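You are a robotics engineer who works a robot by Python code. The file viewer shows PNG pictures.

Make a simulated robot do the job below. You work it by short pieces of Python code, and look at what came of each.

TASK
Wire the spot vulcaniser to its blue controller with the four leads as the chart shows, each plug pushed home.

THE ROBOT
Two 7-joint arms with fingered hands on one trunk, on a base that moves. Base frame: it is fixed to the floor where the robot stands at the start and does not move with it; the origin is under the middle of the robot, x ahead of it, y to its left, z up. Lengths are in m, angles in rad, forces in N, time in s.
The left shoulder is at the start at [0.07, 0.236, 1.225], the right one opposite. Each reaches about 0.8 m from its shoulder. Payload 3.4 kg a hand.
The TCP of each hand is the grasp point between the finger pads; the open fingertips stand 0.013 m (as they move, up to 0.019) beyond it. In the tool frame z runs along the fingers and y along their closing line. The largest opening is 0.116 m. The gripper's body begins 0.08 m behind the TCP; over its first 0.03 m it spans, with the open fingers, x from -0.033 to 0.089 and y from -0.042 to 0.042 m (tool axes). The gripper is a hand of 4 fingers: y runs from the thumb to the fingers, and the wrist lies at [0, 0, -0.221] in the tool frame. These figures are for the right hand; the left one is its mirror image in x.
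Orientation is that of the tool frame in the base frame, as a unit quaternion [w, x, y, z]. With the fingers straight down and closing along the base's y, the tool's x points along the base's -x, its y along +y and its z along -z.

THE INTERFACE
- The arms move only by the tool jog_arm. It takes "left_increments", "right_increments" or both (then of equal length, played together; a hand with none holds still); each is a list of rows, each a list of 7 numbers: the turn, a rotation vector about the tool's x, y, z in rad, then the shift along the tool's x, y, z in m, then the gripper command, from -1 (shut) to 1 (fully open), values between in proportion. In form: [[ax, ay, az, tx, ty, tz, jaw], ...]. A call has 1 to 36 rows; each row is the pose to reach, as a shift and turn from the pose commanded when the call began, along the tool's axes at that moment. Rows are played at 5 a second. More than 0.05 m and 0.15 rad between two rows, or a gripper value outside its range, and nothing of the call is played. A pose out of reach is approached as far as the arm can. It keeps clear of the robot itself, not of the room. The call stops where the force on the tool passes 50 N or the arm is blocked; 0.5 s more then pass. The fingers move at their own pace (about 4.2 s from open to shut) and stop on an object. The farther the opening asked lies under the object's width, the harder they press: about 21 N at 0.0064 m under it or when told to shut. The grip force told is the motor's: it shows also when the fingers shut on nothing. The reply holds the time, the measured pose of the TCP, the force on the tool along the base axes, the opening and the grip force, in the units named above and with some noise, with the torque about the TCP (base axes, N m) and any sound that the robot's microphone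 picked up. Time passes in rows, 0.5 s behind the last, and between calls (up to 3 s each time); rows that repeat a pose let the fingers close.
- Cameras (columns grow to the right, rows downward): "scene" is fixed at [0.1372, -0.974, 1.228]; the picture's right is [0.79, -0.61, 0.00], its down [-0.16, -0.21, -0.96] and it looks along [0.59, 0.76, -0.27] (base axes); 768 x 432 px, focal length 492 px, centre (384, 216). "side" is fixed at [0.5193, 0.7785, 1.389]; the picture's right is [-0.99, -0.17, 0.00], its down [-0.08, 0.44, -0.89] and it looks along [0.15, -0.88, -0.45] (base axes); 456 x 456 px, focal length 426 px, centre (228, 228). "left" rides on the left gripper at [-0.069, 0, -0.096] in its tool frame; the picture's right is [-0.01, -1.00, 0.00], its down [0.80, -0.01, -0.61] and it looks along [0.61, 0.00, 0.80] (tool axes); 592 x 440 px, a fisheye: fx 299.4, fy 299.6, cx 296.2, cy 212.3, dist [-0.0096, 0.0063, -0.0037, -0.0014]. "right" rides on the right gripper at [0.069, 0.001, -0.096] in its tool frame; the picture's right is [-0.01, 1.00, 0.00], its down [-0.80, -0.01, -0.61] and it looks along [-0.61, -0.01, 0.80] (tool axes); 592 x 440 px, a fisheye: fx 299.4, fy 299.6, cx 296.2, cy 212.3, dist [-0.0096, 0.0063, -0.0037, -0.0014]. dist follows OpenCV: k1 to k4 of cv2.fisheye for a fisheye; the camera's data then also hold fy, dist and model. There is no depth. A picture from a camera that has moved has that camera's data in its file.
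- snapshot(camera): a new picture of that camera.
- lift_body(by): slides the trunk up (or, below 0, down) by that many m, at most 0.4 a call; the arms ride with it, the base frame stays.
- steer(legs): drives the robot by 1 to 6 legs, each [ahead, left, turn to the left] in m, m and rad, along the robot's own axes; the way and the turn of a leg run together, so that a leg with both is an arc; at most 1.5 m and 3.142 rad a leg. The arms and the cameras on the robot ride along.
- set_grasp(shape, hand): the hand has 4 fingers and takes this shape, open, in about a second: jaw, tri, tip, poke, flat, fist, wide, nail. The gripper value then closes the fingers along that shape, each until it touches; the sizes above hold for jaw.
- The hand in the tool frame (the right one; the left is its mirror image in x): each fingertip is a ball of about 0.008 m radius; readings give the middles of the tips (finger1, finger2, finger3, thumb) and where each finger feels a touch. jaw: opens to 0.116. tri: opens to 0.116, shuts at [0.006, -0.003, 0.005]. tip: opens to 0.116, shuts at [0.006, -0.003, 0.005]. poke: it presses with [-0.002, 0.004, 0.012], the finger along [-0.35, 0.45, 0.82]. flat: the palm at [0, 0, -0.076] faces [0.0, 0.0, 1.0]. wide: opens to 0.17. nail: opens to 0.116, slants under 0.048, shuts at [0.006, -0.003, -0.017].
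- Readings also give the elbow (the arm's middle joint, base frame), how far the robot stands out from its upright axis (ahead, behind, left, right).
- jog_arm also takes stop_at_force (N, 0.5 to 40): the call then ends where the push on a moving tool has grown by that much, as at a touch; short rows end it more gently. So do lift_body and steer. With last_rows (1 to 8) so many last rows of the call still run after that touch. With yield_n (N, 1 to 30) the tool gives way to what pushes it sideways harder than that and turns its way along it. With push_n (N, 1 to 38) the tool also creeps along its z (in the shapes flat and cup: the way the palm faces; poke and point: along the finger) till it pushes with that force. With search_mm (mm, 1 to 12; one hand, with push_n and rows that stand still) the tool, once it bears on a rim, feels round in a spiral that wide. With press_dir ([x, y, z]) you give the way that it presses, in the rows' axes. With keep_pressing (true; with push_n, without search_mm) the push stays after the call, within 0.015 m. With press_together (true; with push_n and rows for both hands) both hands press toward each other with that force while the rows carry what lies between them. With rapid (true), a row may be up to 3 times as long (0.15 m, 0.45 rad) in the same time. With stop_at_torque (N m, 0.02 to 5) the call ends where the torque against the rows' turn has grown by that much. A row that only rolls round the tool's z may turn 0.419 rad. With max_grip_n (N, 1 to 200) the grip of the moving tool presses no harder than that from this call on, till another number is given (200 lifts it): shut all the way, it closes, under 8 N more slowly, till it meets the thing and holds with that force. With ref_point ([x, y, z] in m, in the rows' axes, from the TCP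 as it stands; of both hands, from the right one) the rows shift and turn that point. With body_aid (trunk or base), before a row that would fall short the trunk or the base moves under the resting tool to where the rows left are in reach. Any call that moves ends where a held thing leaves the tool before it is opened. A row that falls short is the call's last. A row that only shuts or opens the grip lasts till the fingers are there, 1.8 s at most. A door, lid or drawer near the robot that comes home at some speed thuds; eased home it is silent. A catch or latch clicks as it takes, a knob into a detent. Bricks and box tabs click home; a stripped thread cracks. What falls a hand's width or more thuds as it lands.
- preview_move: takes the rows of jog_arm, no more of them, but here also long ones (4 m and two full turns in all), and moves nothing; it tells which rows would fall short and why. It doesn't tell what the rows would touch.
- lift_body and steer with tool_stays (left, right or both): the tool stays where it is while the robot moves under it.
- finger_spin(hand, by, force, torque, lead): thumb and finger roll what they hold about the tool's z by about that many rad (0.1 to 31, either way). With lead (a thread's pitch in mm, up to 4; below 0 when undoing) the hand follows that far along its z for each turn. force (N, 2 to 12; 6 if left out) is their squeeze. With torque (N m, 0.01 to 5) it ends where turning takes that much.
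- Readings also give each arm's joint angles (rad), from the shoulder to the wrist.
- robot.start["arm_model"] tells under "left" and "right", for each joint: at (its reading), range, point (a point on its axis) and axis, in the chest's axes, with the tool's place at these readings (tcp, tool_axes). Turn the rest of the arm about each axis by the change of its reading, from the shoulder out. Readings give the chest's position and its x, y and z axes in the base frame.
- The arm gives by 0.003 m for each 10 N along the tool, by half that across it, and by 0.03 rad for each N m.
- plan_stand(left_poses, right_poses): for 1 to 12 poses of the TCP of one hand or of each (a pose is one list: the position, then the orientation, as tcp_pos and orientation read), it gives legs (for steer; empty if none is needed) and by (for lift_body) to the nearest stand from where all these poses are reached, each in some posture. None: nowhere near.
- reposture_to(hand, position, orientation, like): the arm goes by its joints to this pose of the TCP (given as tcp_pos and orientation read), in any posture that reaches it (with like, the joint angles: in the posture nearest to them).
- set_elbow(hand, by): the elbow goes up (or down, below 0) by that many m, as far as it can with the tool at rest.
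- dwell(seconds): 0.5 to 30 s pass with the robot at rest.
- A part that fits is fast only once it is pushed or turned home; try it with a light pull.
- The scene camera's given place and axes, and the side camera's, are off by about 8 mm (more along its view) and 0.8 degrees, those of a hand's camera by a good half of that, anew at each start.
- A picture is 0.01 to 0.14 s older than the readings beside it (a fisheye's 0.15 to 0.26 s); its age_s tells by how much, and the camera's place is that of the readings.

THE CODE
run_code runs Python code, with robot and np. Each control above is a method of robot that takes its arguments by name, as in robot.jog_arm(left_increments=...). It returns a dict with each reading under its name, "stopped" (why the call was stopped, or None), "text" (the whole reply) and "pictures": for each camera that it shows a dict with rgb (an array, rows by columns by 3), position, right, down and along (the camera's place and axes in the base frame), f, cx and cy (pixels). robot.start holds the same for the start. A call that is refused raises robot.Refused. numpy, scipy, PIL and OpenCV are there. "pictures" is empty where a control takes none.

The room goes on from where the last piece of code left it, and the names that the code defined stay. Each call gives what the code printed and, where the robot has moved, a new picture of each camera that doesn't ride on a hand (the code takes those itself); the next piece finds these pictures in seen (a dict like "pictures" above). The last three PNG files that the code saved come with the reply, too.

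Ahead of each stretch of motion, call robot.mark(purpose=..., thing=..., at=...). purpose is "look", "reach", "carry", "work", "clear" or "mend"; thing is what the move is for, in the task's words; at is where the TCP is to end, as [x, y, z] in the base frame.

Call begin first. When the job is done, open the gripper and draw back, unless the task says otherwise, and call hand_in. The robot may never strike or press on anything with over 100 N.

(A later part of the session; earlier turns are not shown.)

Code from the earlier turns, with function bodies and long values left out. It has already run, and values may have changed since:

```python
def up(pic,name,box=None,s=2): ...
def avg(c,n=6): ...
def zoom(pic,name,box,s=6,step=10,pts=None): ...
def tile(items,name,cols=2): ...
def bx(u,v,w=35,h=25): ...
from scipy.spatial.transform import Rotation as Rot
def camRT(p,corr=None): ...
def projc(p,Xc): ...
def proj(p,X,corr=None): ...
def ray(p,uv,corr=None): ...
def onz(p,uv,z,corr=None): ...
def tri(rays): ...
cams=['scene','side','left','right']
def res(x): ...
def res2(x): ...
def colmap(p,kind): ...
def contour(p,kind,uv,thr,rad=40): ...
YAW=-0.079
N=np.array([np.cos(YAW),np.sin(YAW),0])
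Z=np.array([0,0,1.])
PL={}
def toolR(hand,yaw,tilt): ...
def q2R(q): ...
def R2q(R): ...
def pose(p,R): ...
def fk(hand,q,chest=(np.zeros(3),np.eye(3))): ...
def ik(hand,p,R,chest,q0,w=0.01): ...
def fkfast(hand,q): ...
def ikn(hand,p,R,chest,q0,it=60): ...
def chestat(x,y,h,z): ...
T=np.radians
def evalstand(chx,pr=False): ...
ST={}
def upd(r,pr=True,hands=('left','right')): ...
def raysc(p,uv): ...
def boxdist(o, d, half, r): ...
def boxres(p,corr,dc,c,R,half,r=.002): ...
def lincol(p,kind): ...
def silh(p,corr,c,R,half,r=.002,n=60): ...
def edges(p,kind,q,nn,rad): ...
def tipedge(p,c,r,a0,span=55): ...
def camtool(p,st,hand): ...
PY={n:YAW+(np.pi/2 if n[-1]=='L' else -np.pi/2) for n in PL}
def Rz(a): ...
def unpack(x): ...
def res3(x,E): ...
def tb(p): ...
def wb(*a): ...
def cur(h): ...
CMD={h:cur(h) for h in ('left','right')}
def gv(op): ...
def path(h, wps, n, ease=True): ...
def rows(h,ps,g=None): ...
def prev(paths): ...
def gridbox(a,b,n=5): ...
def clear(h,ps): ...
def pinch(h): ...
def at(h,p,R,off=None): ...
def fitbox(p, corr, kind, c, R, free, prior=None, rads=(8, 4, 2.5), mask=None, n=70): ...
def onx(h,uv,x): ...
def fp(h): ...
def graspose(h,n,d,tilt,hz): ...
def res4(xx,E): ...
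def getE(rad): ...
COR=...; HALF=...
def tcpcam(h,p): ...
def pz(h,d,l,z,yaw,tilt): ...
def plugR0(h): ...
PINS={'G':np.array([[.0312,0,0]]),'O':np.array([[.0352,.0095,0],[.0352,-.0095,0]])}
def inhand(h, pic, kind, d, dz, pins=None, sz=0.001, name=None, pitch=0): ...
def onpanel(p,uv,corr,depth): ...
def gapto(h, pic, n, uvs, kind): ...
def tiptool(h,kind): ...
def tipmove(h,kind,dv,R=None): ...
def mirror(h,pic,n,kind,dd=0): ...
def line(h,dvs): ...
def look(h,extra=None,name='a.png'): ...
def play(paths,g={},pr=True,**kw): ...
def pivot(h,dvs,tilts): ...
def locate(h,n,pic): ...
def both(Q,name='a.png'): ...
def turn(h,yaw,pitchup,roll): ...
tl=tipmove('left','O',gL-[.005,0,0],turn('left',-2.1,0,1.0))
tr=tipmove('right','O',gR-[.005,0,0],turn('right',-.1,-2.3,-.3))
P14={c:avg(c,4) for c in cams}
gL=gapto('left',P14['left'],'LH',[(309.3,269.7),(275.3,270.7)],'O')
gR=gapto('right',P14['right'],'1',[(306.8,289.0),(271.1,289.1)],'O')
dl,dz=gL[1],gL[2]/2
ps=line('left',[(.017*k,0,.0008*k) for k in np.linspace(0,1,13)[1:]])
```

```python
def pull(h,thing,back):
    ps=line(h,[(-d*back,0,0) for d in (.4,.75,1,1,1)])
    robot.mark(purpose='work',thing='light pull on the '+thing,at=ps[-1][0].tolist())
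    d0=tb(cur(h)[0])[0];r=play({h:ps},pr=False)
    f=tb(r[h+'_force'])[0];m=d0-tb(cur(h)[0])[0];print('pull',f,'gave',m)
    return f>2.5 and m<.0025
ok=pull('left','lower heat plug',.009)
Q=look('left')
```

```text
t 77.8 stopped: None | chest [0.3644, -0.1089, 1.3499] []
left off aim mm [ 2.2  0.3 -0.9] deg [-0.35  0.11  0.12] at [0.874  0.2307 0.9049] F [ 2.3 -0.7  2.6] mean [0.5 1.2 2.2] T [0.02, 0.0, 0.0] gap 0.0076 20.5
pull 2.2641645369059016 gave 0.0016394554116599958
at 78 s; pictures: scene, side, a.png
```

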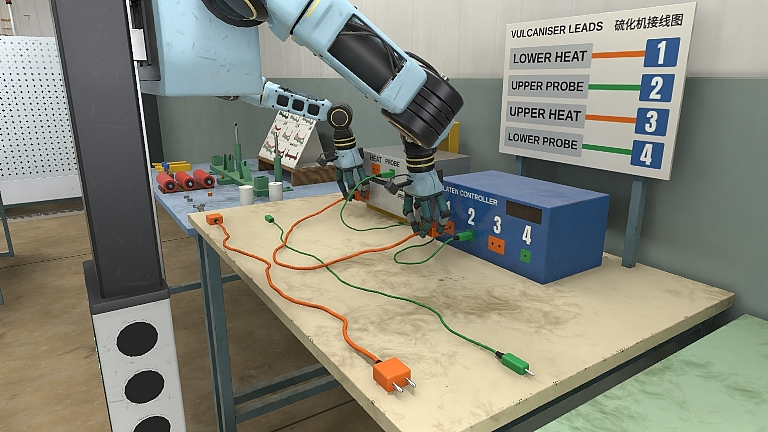

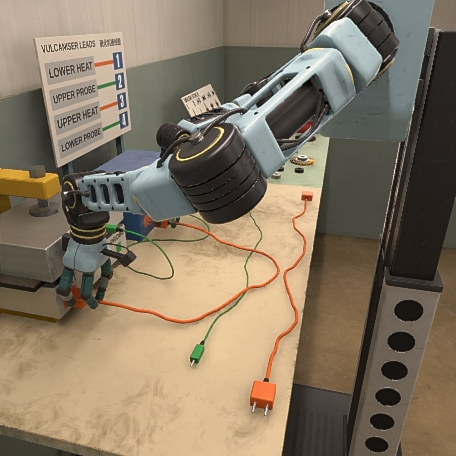

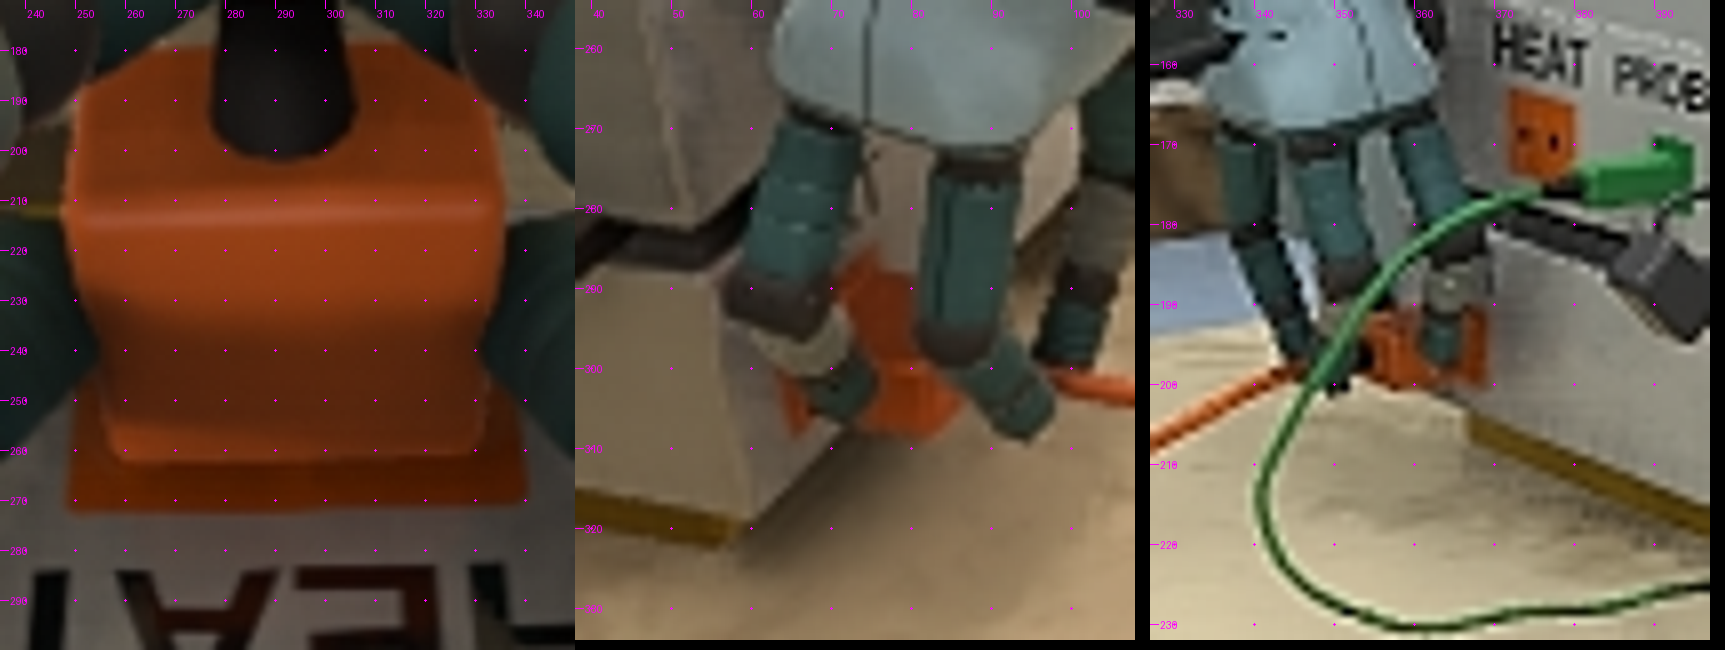

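```python
r=play({'left':line('left',[(-.0015,0,0)]*2)},pr=False)
assert tb(r['left_force'])[0]>3.5
def fixedloc(n,pic,c):
    cc,R,e,m=fitbox(pic,COR[c],n[0],PL[n],Rz(PY[n]),[1e-4,1e-4,.3,.02,.02,1e-5],n=40)
    y=np.arctan2(R[1,0],R[0,0]);print(n,tb(cc),tb(PL[n]),np.degrees(y-YAW),len(e),m);PL[n]=cc;PY[n]=y
fixedloc('G1L',Q['side'],'side')
robot.mark(purpose='clear',thing='lower heat plug',at=(CMD['left'][0]+wb(.002,0,.0005)).tolist())
play({'left':line('left',[(.002,0,.0005)]*2)},{'left':[-1,gv(.048)]})
hv_=graspose('left','G1L',.027,T(1),.045)
pl_=path('left',[line('left',[(-.012,0,.03)])[0],pz('left',.76,.26,.94,45,5),hv_],22)
print(clear('left',pl_));prev({'left':pl_})
assert ST['left_finger_gap']>.043
robot.mark(purpose='reach',thing='left plug of the second green probe lead',at=hv_[0].tolist())
play({'left':pl_},{'left':np.interp(np.arange(22),[8,19],[gv(.048),gv(.030)])},pr=False)
P15={c:avg(c,4) for c in cams}
tile([(P15['left'],(180,40,405,265),3),(P15['right'],(250,245,330,320),9)],'a.png')
```

```text
t 78.4 stopped: None | chest [0.3649, -0.1084, 1.3501] []
left off aim mm [ 3.3  0.2 -1. ] deg [-0.34 -0.01  0.12] at [0.8736 0.2306 0.9048] F [7.7 0.8 2.6] mean None T [0.01, -0.01, -0.01] gap 0.0076 20.4
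G1L [0.6398 0.2747 0.857 ] [0.64   0.2745 0.857 ] 90.97966278794166 40 0.34341122212086006
t 79.8 stopped: None | chest [0.3618, -0.1083, 1.3497] []
left off aim mm [ 1.  -0.9 -2.5] deg [-0.24  0.34  0.13] at [0.8733 0.2294 0.9038] F [ 0.2  0.2 -0.6] mean None T [0.01, 0.01, 0.02] gap 0.049 0.0
   tips [[-0.0189, 0.0336, 0.0044], [0.0191, 0.0315, 0.005], [0.0183, -0.0328, 0.0044], [-0.0187, -0.0324, 0.0043]] 
   touch None 
   q [0.764, 0.913, -1.159, 1.499, 1.014, -1.154, -1.023]
{'body': 20, 'plate': 5, 'cam': 108, 'wrist': 33}
every row is in reach
left fingertips at the last pose, as now bent (base frame): [[0.69, 0.173, 0.895], [0.691, 0.211, 0.895], [0.626, 0.215, 0.896], [0.624, 0.177, 0.895]]
t 84.7 stopped: None | chest [0.362, -0.1086, 1.3494] []
left off aim mm [ 0.1  0.2 -1. ] deg [-0.28  0.1   0.06] at [0.6404 0.2459 0.8992] F [-0.4 -0.1 -0.6] mean None T [0.02, 0.0, -0.03] gap 0.0308 0.1
at 85 s; pictures: scene, side, a.png
```

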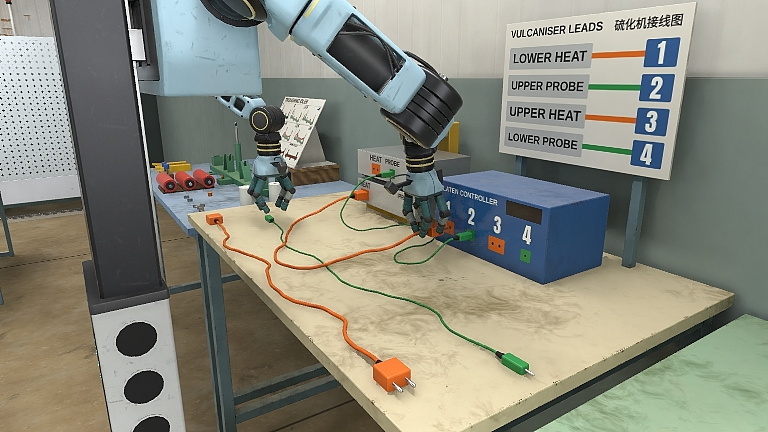

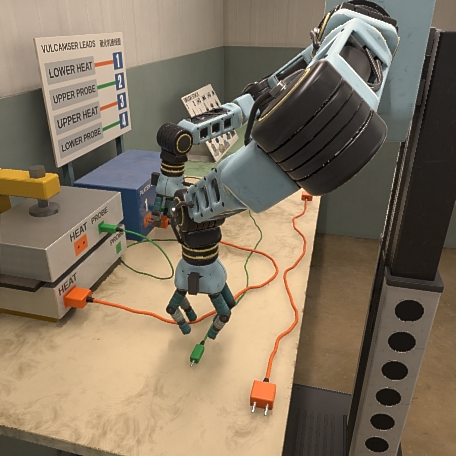

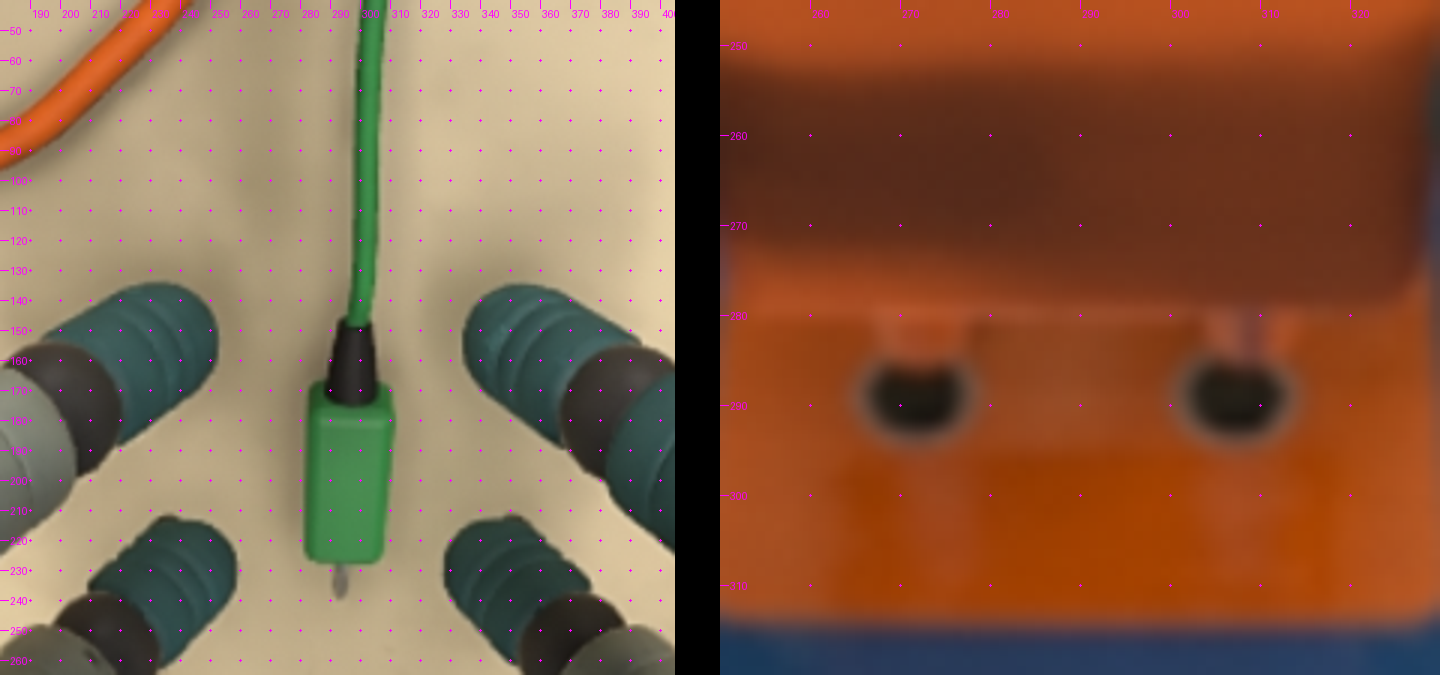

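```python
gR=gapto('right',P15['right'],'1',[(307.4,289.0),(271.8,289.0)],'O')
dl,dz=gR[1]-.0001,.0011
d0=tb(cur('right')[0])[0]
ps=line('right',[(0,dl,dz)]+[(d,dl,dz) for d in np.linspace(.0015,.011,7)])
robot.mark(purpose='work',thing='orange plug into socket 1',at=(ps[-1][0]+N*.012).tolist())
r=play({'right':ps},stop_at_force=7,pr=False)
adv=tb(cur('right')[0])[0]-d0;print(adv)
if adv>.0075:
    ps=line('right',[(.0185*k,0,.0003*k) for k in np.linspace(0,1,13)[1:]])
    play({'right':ps+ps[-1:]},stop_at_force=24)
Q=look('right')
```

```text
right tcp cam [ 0.8497 -0.1352  0.9013] read [ 0.8494 -0.1351  0.9008] cmd [ 0.8517 -0.1346  0.9015]
  holes [[ 0.9087 -0.1261  0.8962]
 [ 0.9087 -0.1451  0.8963]] tips [[ 0.9033 -0.1257  0.8953]
 [ 0.9034 -0.1447  0.8953]] plug ypr [ 0.3  0.6 -0.1]
  gap mm [ 5.3 -0.4  1. ]
t 86.7 stopped: None | chest [0.3616, -0.1084, 1.35] []
right off aim mm [-1.5  0.3  0. ] deg [ 0.14 -0.27  0.13] at [ 0.8612 -0.1348  0.9026] F [-2.6 -0.9 -1.2] mean None T [0.01, 0.06, -0.06] gap 0.0102 20.6
0.011810547957955997
t 89.6 stopped: None | chest [0.3567, -0.1076, 1.3497] []
right off aim mm [-9.2  0.4  0.8] deg [0.   0.19 0.12] at [ 0.872  -0.1346  0.9037] F [-19.   -1.4  -0.9] mean None T [0.04, 0.1, -0.08] gap 0.0102 21.4
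   tips [[0.0188, 0.0088, 0.0053], [-0.0187, 0.0222, 0.0038], [-0.0189, -0.0231, 0.0033], [0.0177, -0.0093, 0.005]] 
   touch [[0.0137, 0.0041, 0.0049], [-0.0194, 0.0181, 0.0043], [-0.0193, -0.0174, 0.0046], [0.0133, -0.0046, 0.0047]] 
   q [0.895, 0.267, -1.314, 1.246, 0.836, -1.347, -0.609]
at 90 s; pictures: scene, side, a.png
```

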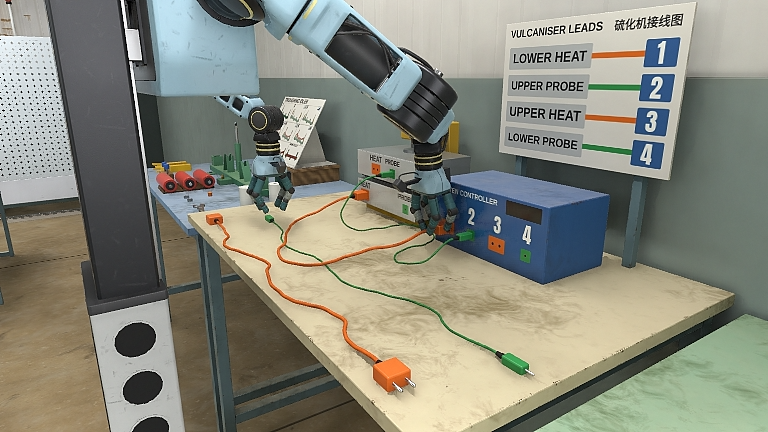

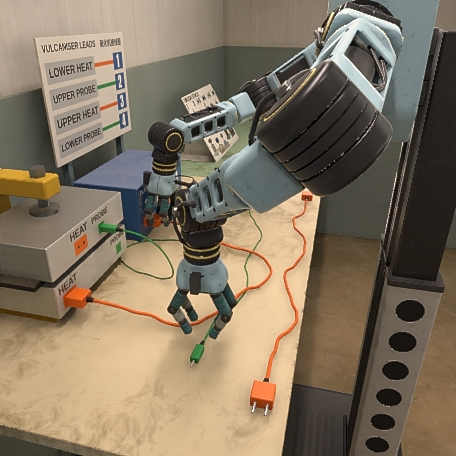

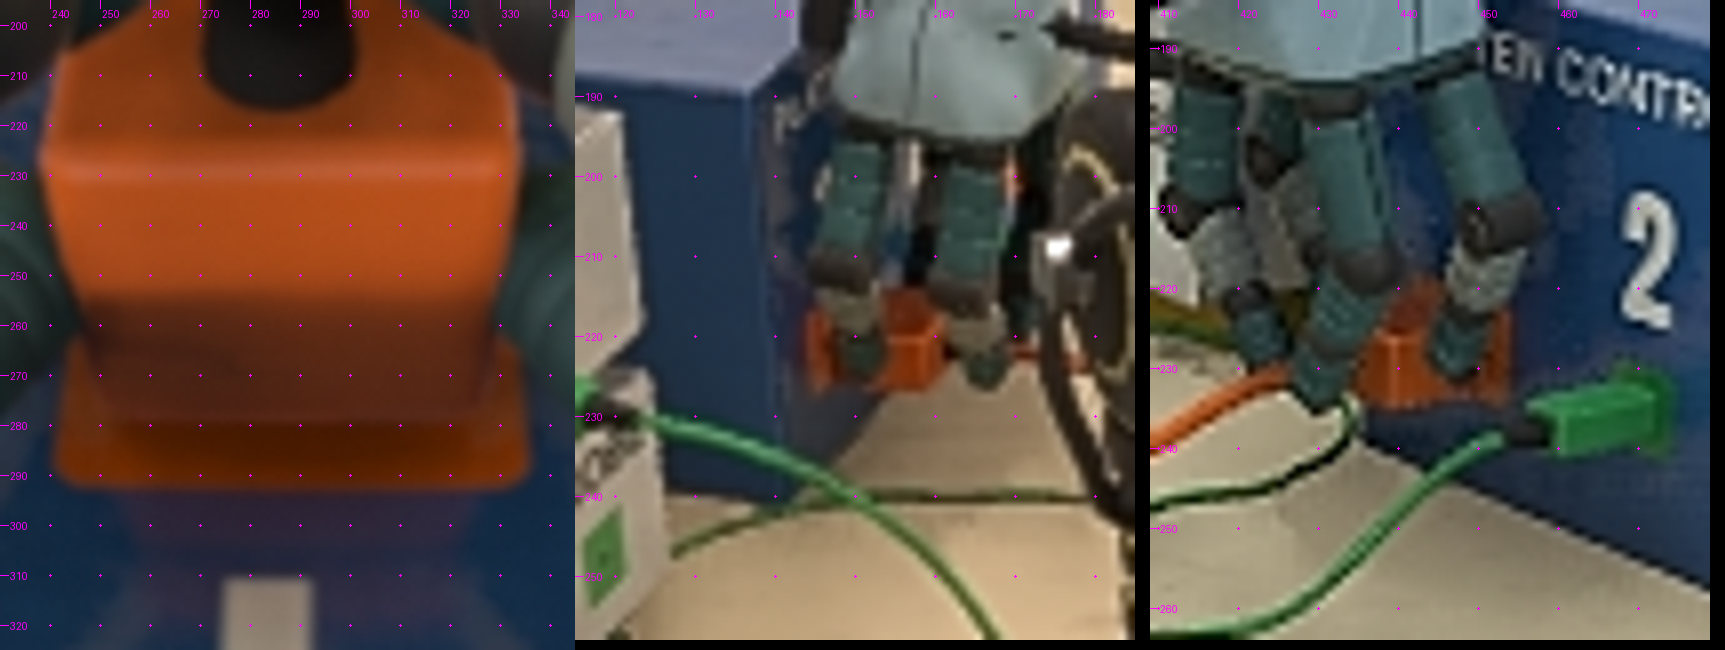

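```python
ps=line('right',[(d,0,0) for d in (.001,.002,.003,.003)])
play({'right':ps},stop_at_force=12)
Q=look('right')
```

```text
t 90.6 stopped: None | chest [0.3569, -0.1074, 1.3496] ['heard: snap']
right off aim mm [-9.4 -0.5  0.9] deg [0.   0.19 0.12] at [ 0.8748 -0.1355  0.9038] F [-19.5  -0.   -3.8] mean None T [0.0, 0.12, -0.16] gap 0.0102 21.1
   tips [[0.0188, 0.0088, 0.0053], [-0.0187, 0.0222, 0.0038], [-0.0189, -0.0231, 0.0033], [0.0177, -0.0093, 0.005]] 
   touch [[0.013, 0.0043, 0.0053], [-0.0186, 0.0175, 0.0044], [-0.0185, -0.018, 0.0039], [0.0133, -0.0046, 0.0052]] 
   q [0.901, 0.257, -1.311, 1.223, 0.84, -1.342, -0.62]
at 91 s; pictures: scene, side, a.png
```

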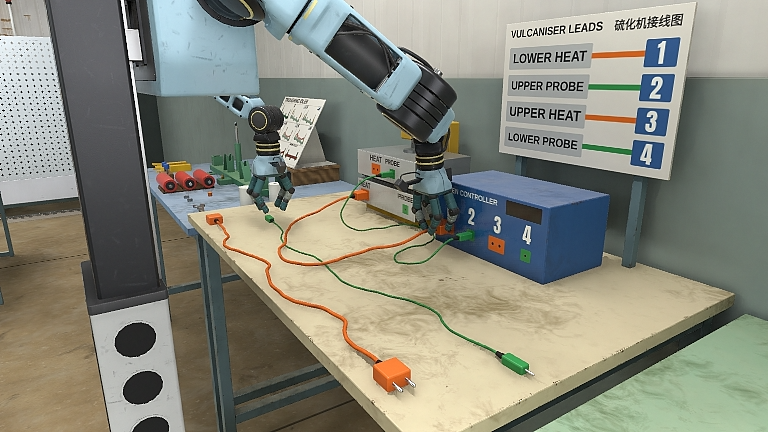

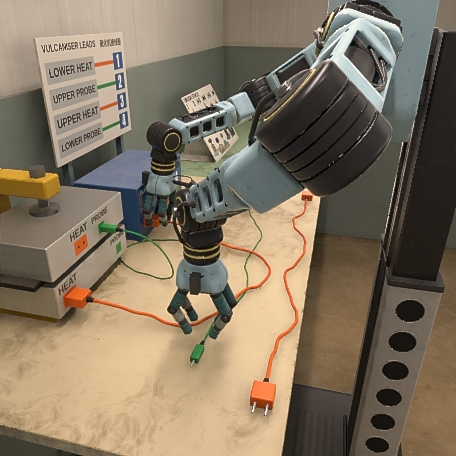

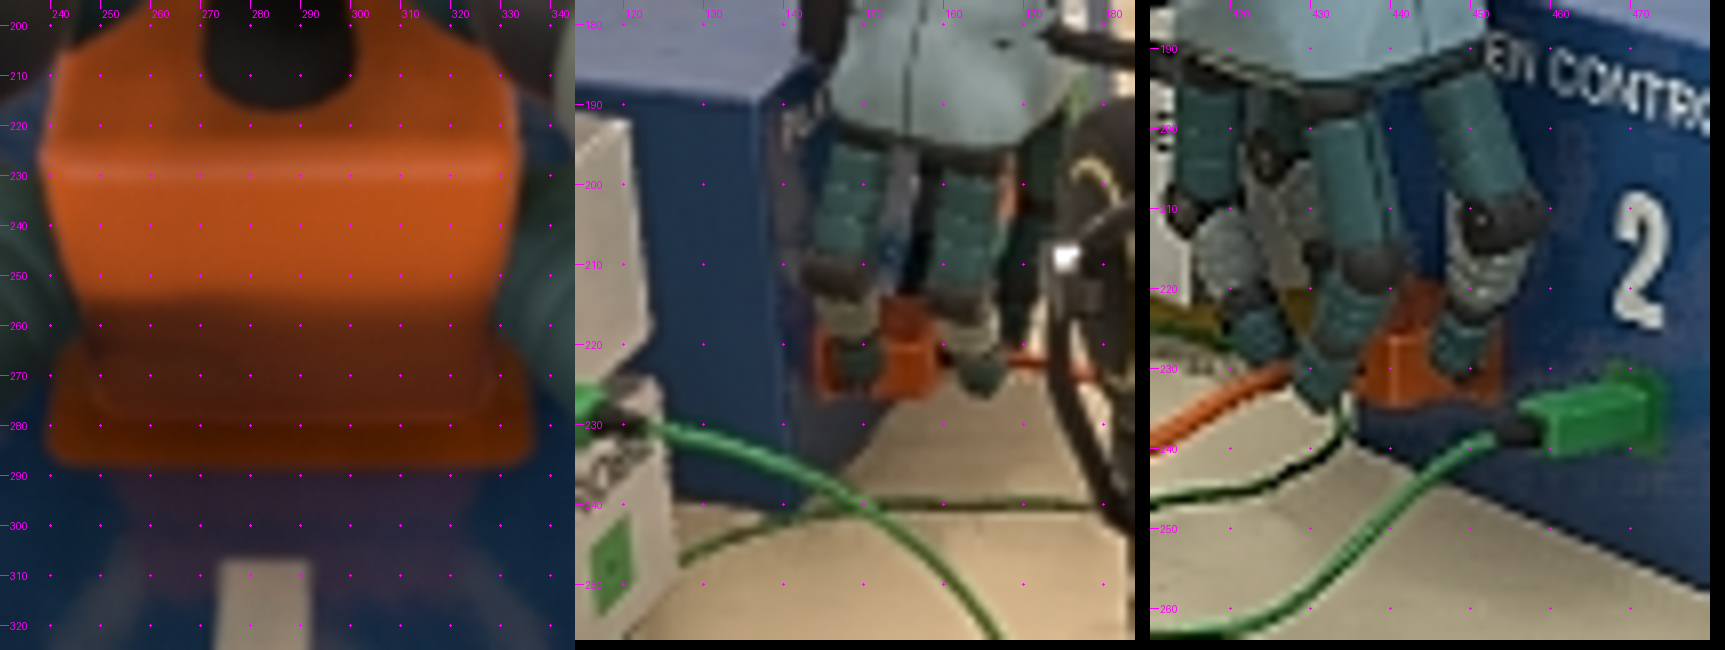

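```python
CMD['right']=(CMD['right'][0]-Z*.0005,CMD['right'][1])
ok=pull('right','plug in socket 1',.0115)
assert ok
fixedloc('G1R',Q['scene'],'scene')
robot.mark(purpose='clear',thing='plug in socket 1',at=(CMD['right'][0]+wb(.001,0,0)).tolist())
play({'right':line('right',[(.001,0,0)]*2)},{'right':[-1,gv(.048)]},pr=False)
assert ST['right_finger_gap']>.043
hv_=graspose('right','G1R',.027,T(1),.045)
pr_=path('right',[line('right',[(-.012,0,.035)])[0],pz('right',.77,-.35,.955,-45,4),hv_],27)
print(clear('right',pr_));prev({'right':pr_})
robot.mark(purpose='reach',thing='right plug of the second green probe lead',at=hv_[0].tolist())
play({'right':pr_},{'right':np.interp(np.arange(27),[8,22],[gv(.048),gv(.030)])},pr=False)
P16={c:avg(c,4) for c in cams}
a=locate('left','G1L',P16['left']);b=locate('right','G1R',P16['right'])
tile([a[0],b[0]],'a.png');zoom(P16['scene'],'b.png',(320,150,520,290),6)
```

```text
t 91.7 stopped: None | chest [0.3641, -0.1084, 1.3504] []
right off aim mm [0.2 0.6 0.3] deg [ 0.13 -0.15  0.13] at [ 0.8729 -0.1344  0.9027] F [ 4.1  1.5 -3.5] mean [ 1.4  1.5 -3.9] T [-0.01, 0.1, -0.11] gap 0.0101 20.7
pull 4.092199291880331 gave 0.00188908744361449
G1R [ 0.665  -0.5673  0.857 ] [ 0.6651 -0.5676  0.857 ] -87.91047853557592 39 0.10839741746351514
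t 93.2 stopped: None | chest [0.3627, -0.1077, 1.3498] []
right off aim mm [-1.6 -0.1  0. ] deg [ 0.12 -0.27  0.36] at [ 0.8722 -0.1351  0.9024] F [ 0.2  0.3 -0.3] mean None T [-0.03, -0.03, -0.03] gap 0.0491 0.1
{'body': 15, 'plate': 9, 'cam': 103, 'wrist': 42}
every row is in reach
right fingertips at the last pose, as now bent (base frame): [[0.652, -0.573, 0.895], [0.651, -0.611, 0.897], [0.586, -0.608, 0.897], [0.588, -0.571, 0.896]]
t 99.0 stopped: None | chest [0.3604, -0.1103, 1.3505] []
right off aim mm [ 1.1 -1.9  0.6] deg [-0.11 -0.35  0.01] at [ 0.6651 -0.5402  0.9008] F [-0.9 -1.6  0.1] mean None T [0.02, 0.02, 0.01] gap 0.028 0.0
G1L [0.6393 0.2737 0.8605] was [0.6398 0.2747 0.857 ] yaw 88.06993560734757 63 0.1 tcp cam [0.6392 0.2442 0.9006] read [0.64   0.2442 0.9005] cmd [0.6403 0.2457 0.9002]
G1R [ 0.6634 -0.567   0.8591] was [ 0.665  -0.5673  0.857 ] yaw -88.68807756797057 63 0.19 tcp cam [ 0.664  -0.5403  0.9006] read [ 0.6651 -0.5402  0.9008] cmd [ 0.664  -0.5383  0.9002]
at 99 s; pictures: scene, side, a.png, b.png
```

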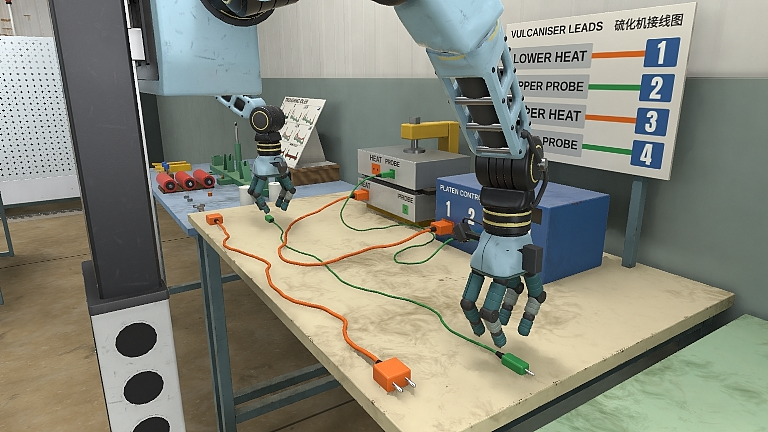

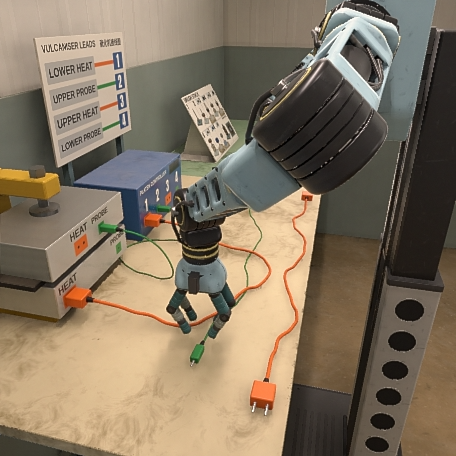

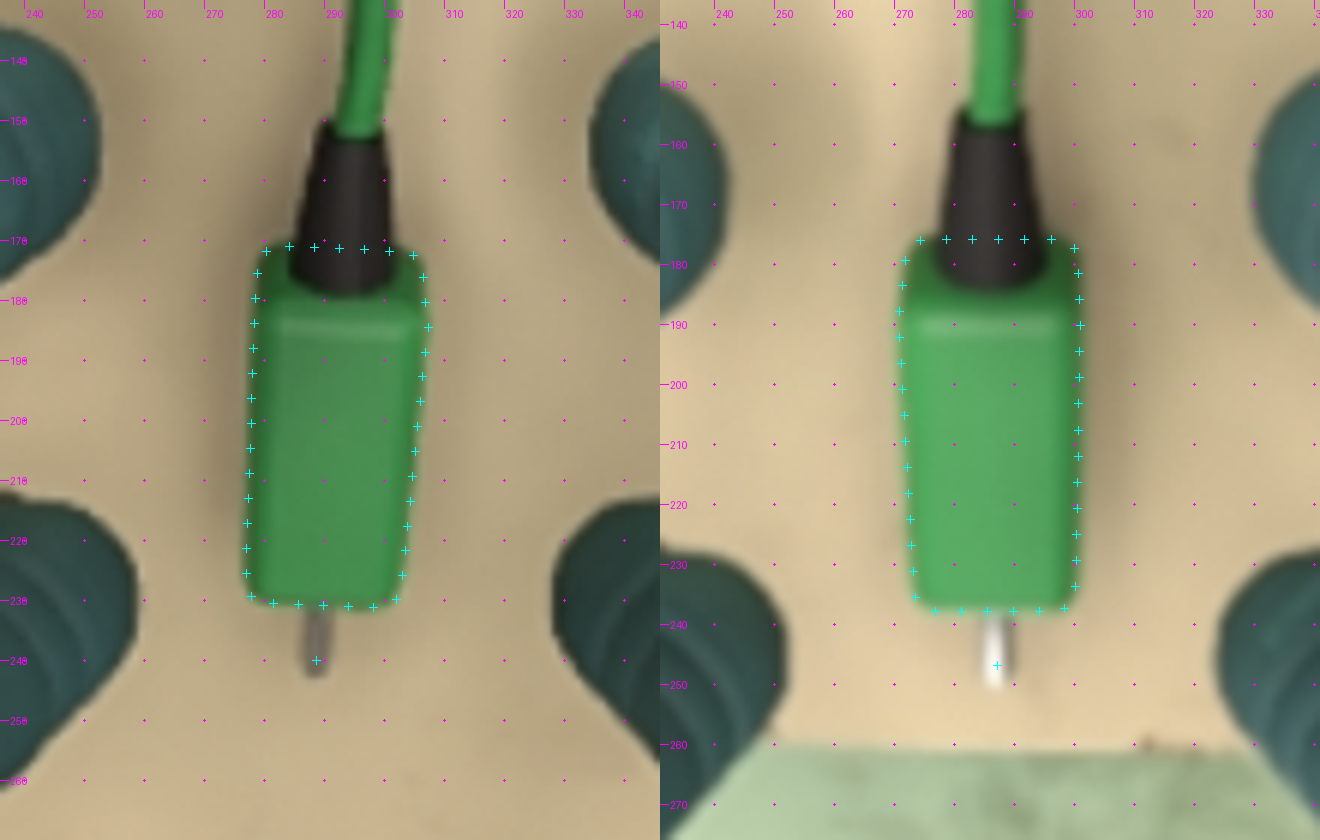

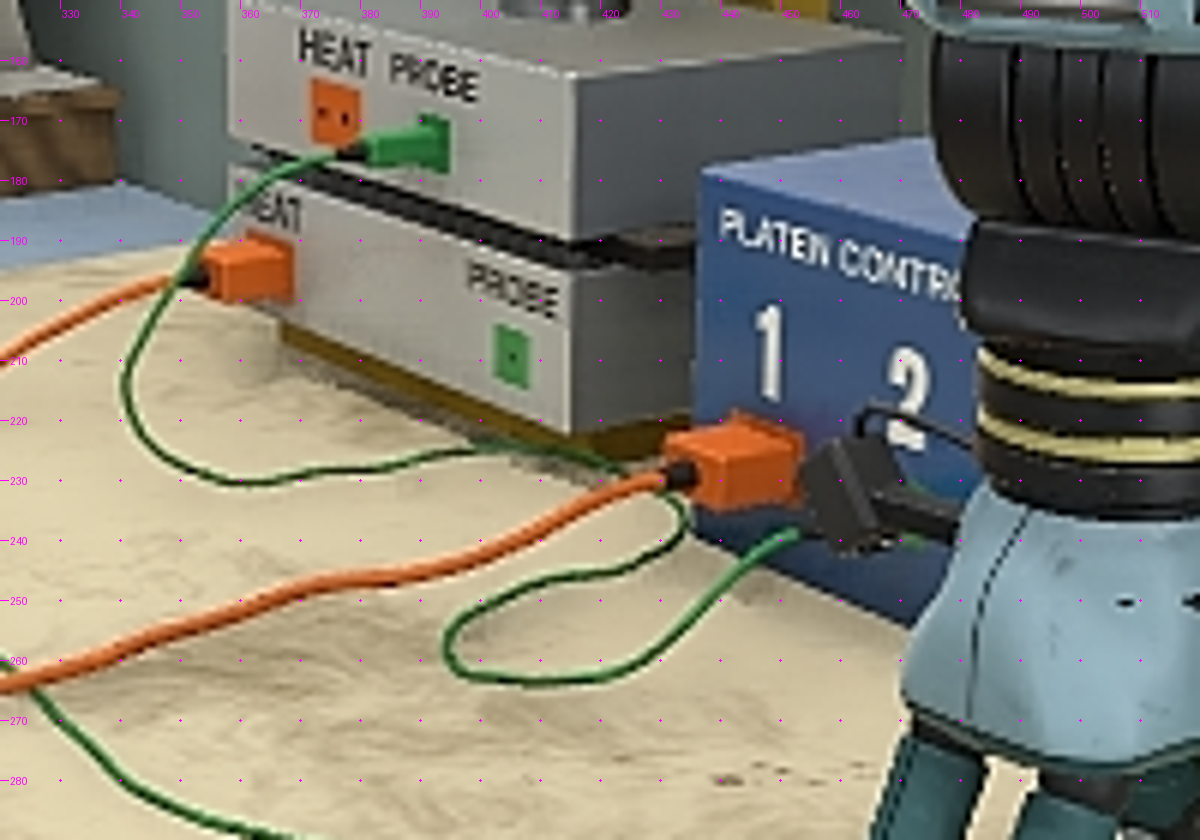

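```python
HALF['G']=np.array([.0173,.0076,.0065]);PINS['G'][0,0]=.0295
PL['G1L'][2]=PL['G1R'][2]=.857
a=locate('left','G1L',P16['left']);b=locate('right','G1R',P16['right'])
gl=graspose('left','G1L',.0268,T(1),.0086);gr=graspose('right','G1R',.0268,T(1),.0086)
robot.mark(purpose='reach',thing='the plugs of the second green probe lead',at=gl[0].tolist())
g=list(np.linspace(gv(.03),gv(.023),7))+[-1,-1]
play({'left':path('left',[gl],7)+[gl]*2,'right':path('right',[gr],7)+[gr]*2},{'left':g,'right':g})
P17={c:avg(c,3) for c in cams};both(P17)
```

```text
G1L [0.6393 0.2749 0.8588] was [0.6404 0.2752 0.857 ] yaw 88.01311999567201 63 0.12 tcp cam [0.6392 0.2442 0.9006] read [0.64   0.2442 0.9005] cmd [0.6403 0.2457 0.9002]
G1R [ 0.6634 -0.5684  0.8573] was [ 0.6634 -0.565   0.857 ] yaw -88.70805456222108 63 0.26 tcp cam [ 0.664  -0.5403  0.9006] read [ 0.6651 -0.5402  0.9008] cmd [ 0.664  -0.5383  0.9002]
t 102.7 stopped: None | chest [0.3601, -0.1095, 1.3509] []
left off aim mm [-1.4 -0.6  0.7] deg [-0.36  0.54 -0.13] at [0.638  0.2473 0.8645] F [-1.8  0.6  4.6] mean [-1.4 -0.3  4.9] T [-0.08, 0.06, -0.02] gap 0.0002 20.5
   tips [[-0.0184, 0.0086, 0.0049], [0.0188, 0.0145, 0.0049], [0.019, -0.0122, 0.0038], [-0.0186, -0.0054, 0.0061]] 
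   touch [None, [0.0174, 0.0089, 0.0039], [0.0194, -0.0076, 0.0044], [-0.0213, -0.0038, 0.0129]] 
   q [0.269, 1.351, -1.148, 2.068, 0.86, -0.993, 0.845]
right off aim mm [-2.3 -2.   0.7] deg [ 0.28 -0.1  -0.01] at [ 0.6604 -0.5398  0.8645] F [-0.8 -0.7  3.7] mean [-0.9 -0.4  3.9] T [0.05, 0.0, 0.05] gap 0.0 21.1
   tips [[0.0185, 0.008, 0.0053], [-0.0184, 0.0138, 0.0041], [-0.0184, -0.0125, 0.0038], [0.0186, -0.0045, 0.0048]] 
   touch [None, [-0.0176, 0.0089, 0.0045], [-0.0194, -0.0071, 0.0044], [0.0211, -0.002, 0.0108]] 
   q [0.264, 1.504, -1.112, 1.777, 1.23, -0.77, 0.382]
at 103 s; pictures: scene, side, a.png
```

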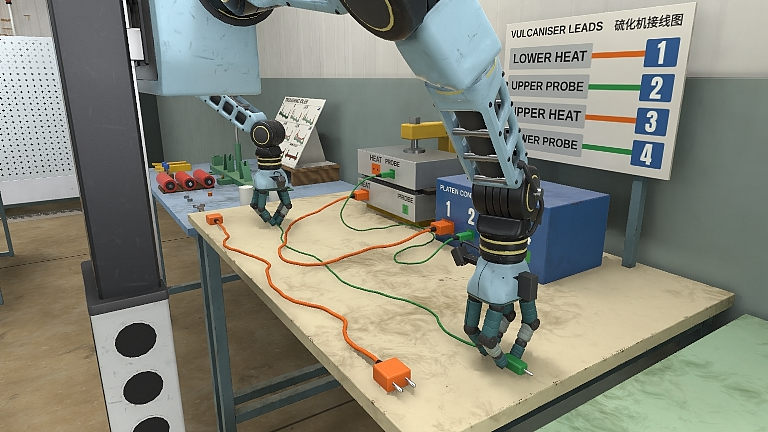

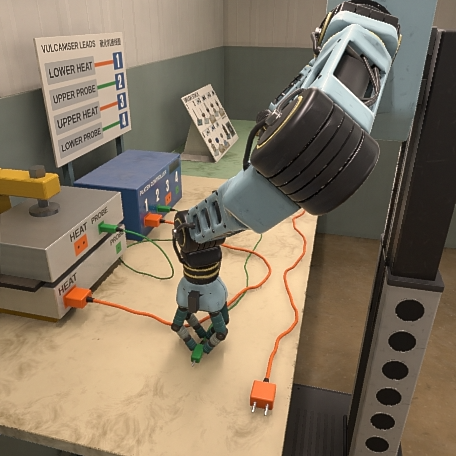

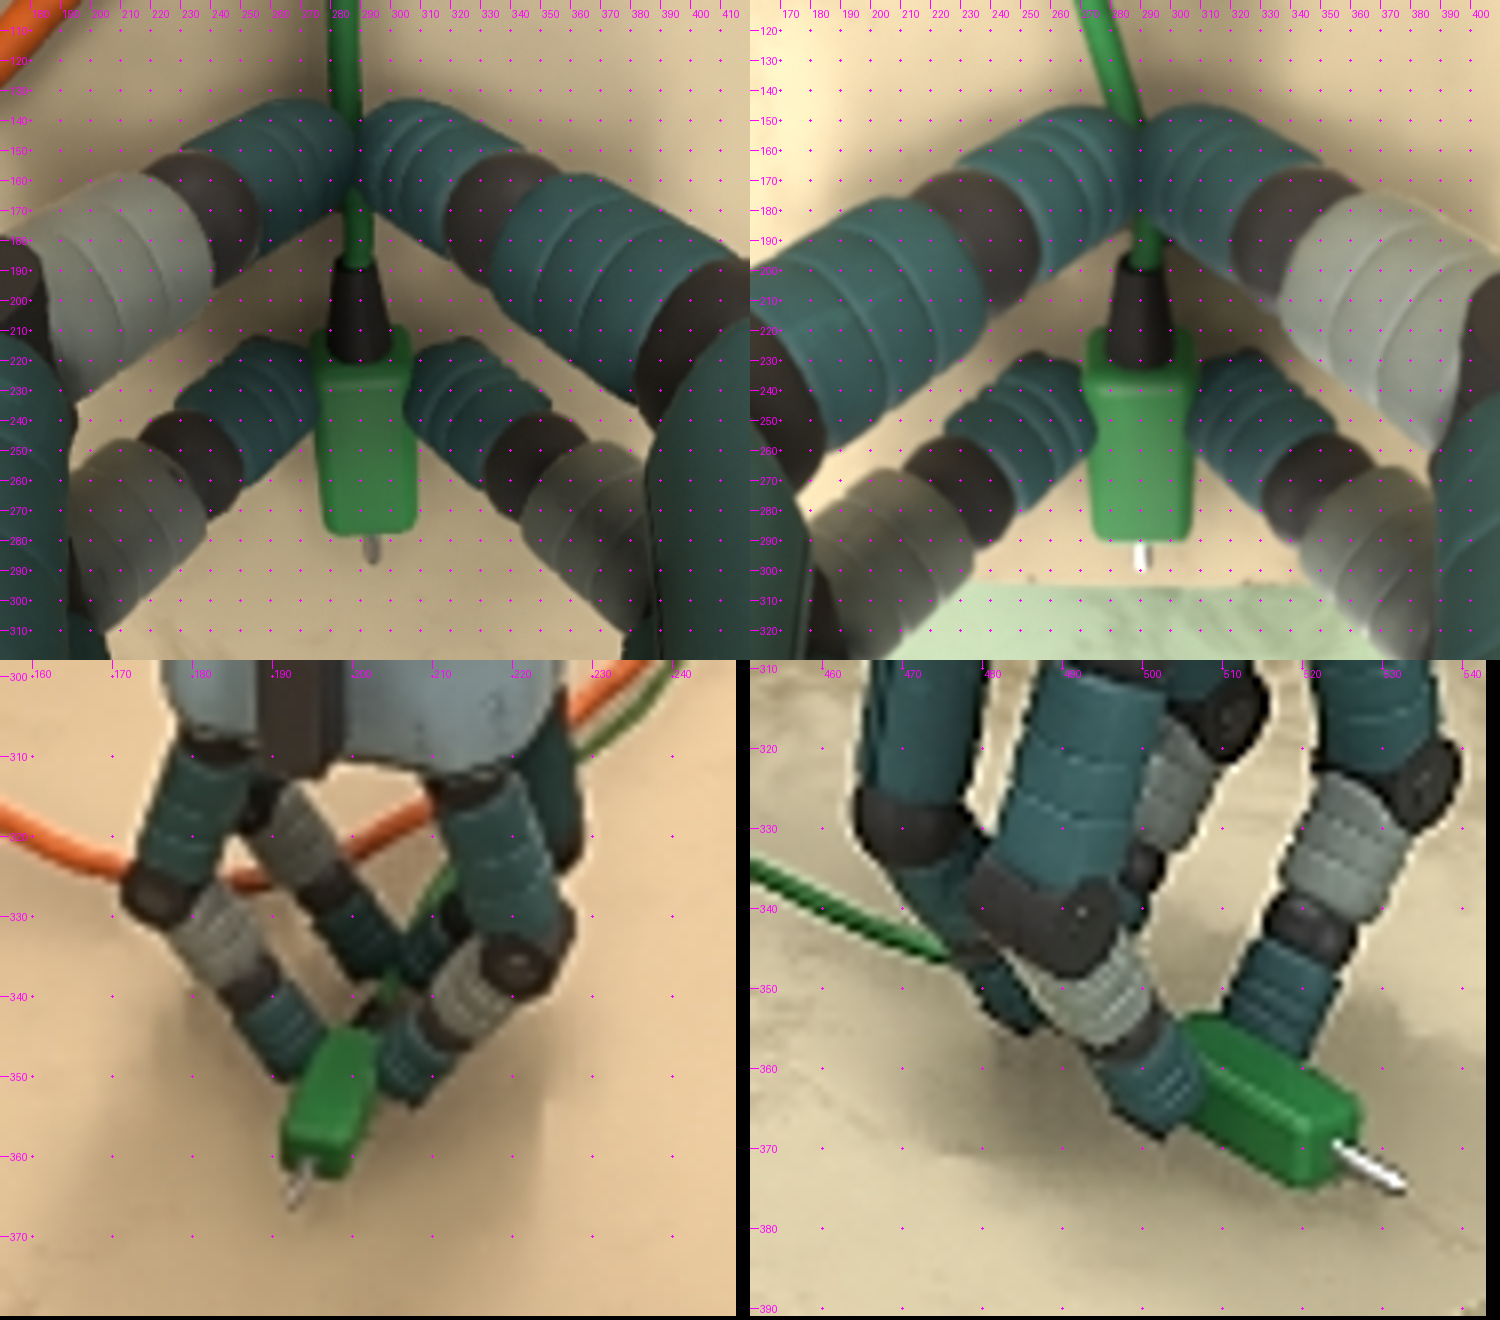

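```python
pl_=path('left',[pz('left',.64,.263,.885,88,1),pz('left',.655,.14,.925,55,1),pz('left',.74,.015,.915,10,1),pz('left',.838,.030,.9035,0,1)],30)
pr_=path('right',[pz('right',.664,-.556,.885,-88,1),pz('right',.70,-.50,.91,-55,1),pz('right',.775,-.39,.905,-12,1),pz('right',.84,-.363,.900,0,1)],30)
print(clear('left',pl_),clear('right',pr_))
robot.mark(purpose='carry',thing='the second green lead, to lower probe and socket 4',at=pl_[-1][0].tolist())
play({'left':pl_,'right':pr_})
P18={c:avg(c,4) for c in cams}
tile([(P18['left'],(245,185,340,345),7),(P18['right'],(240,190,335,350),7)],'a.png')
up(P18['left'],'l.png')
```

```text
{'body': 60, 'plate': 42, 'cam': 149, 'wrist': 62} {'body': 58, 'plate': 39, 'cam': 146, 'wrist': 66}
t 109.3 stopped: None | chest [0.3623, -0.11, 1.3495] []
left off aim mm [-0.3 -1.2 -0.4] deg [-0.33  0.64  0.05] at [0.8186 0.0288 0.9078] F [ 0.2 -0.3 -0.5] mean None T [0.02, 0.01, 0.02] gap 0.0002 21.1
   tips [[-0.0184, 0.0086, 0.0049], [0.0188, 0.0145, 0.0049], [0.019, -0.0122, 0.0038], [-0.0193, -0.0046, 0.0052]] 
   touch [None, [0.0182, 0.0085, 0.0041], [0.0191, -0.0069, 0.004], None] 
   q [0.84, 0.517, -1.302, 1.541, 0.946, -1.421, -0.588]
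right off aim mm [-0.8 -1.9  0.5] deg [ 0.16 -0.14 -0.06] at [ 0.8202 -0.3649  0.9052] F [-0.5 -0.6  0.5] mean None T [-0.02, 0.02, -0.01] gap 0.0 21.1
   tips [[0.0185, 0.008, 0.0053], [-0.0184, 0.0138, 0.0041], [-0.0184, -0.0125, 0.0038], [0.0186, -0.0045, 0.0048]] 
   touch [None, [-0.0183, 0.0091, 0.0038], [-0.0189, -0.0071, 0.0039], None] 
   q [0.698, 0.927, -1.121, 1.627, 1.045, -1.304, -0.918]
at 109 s; pictures: scene, side, a.png, l.png
```

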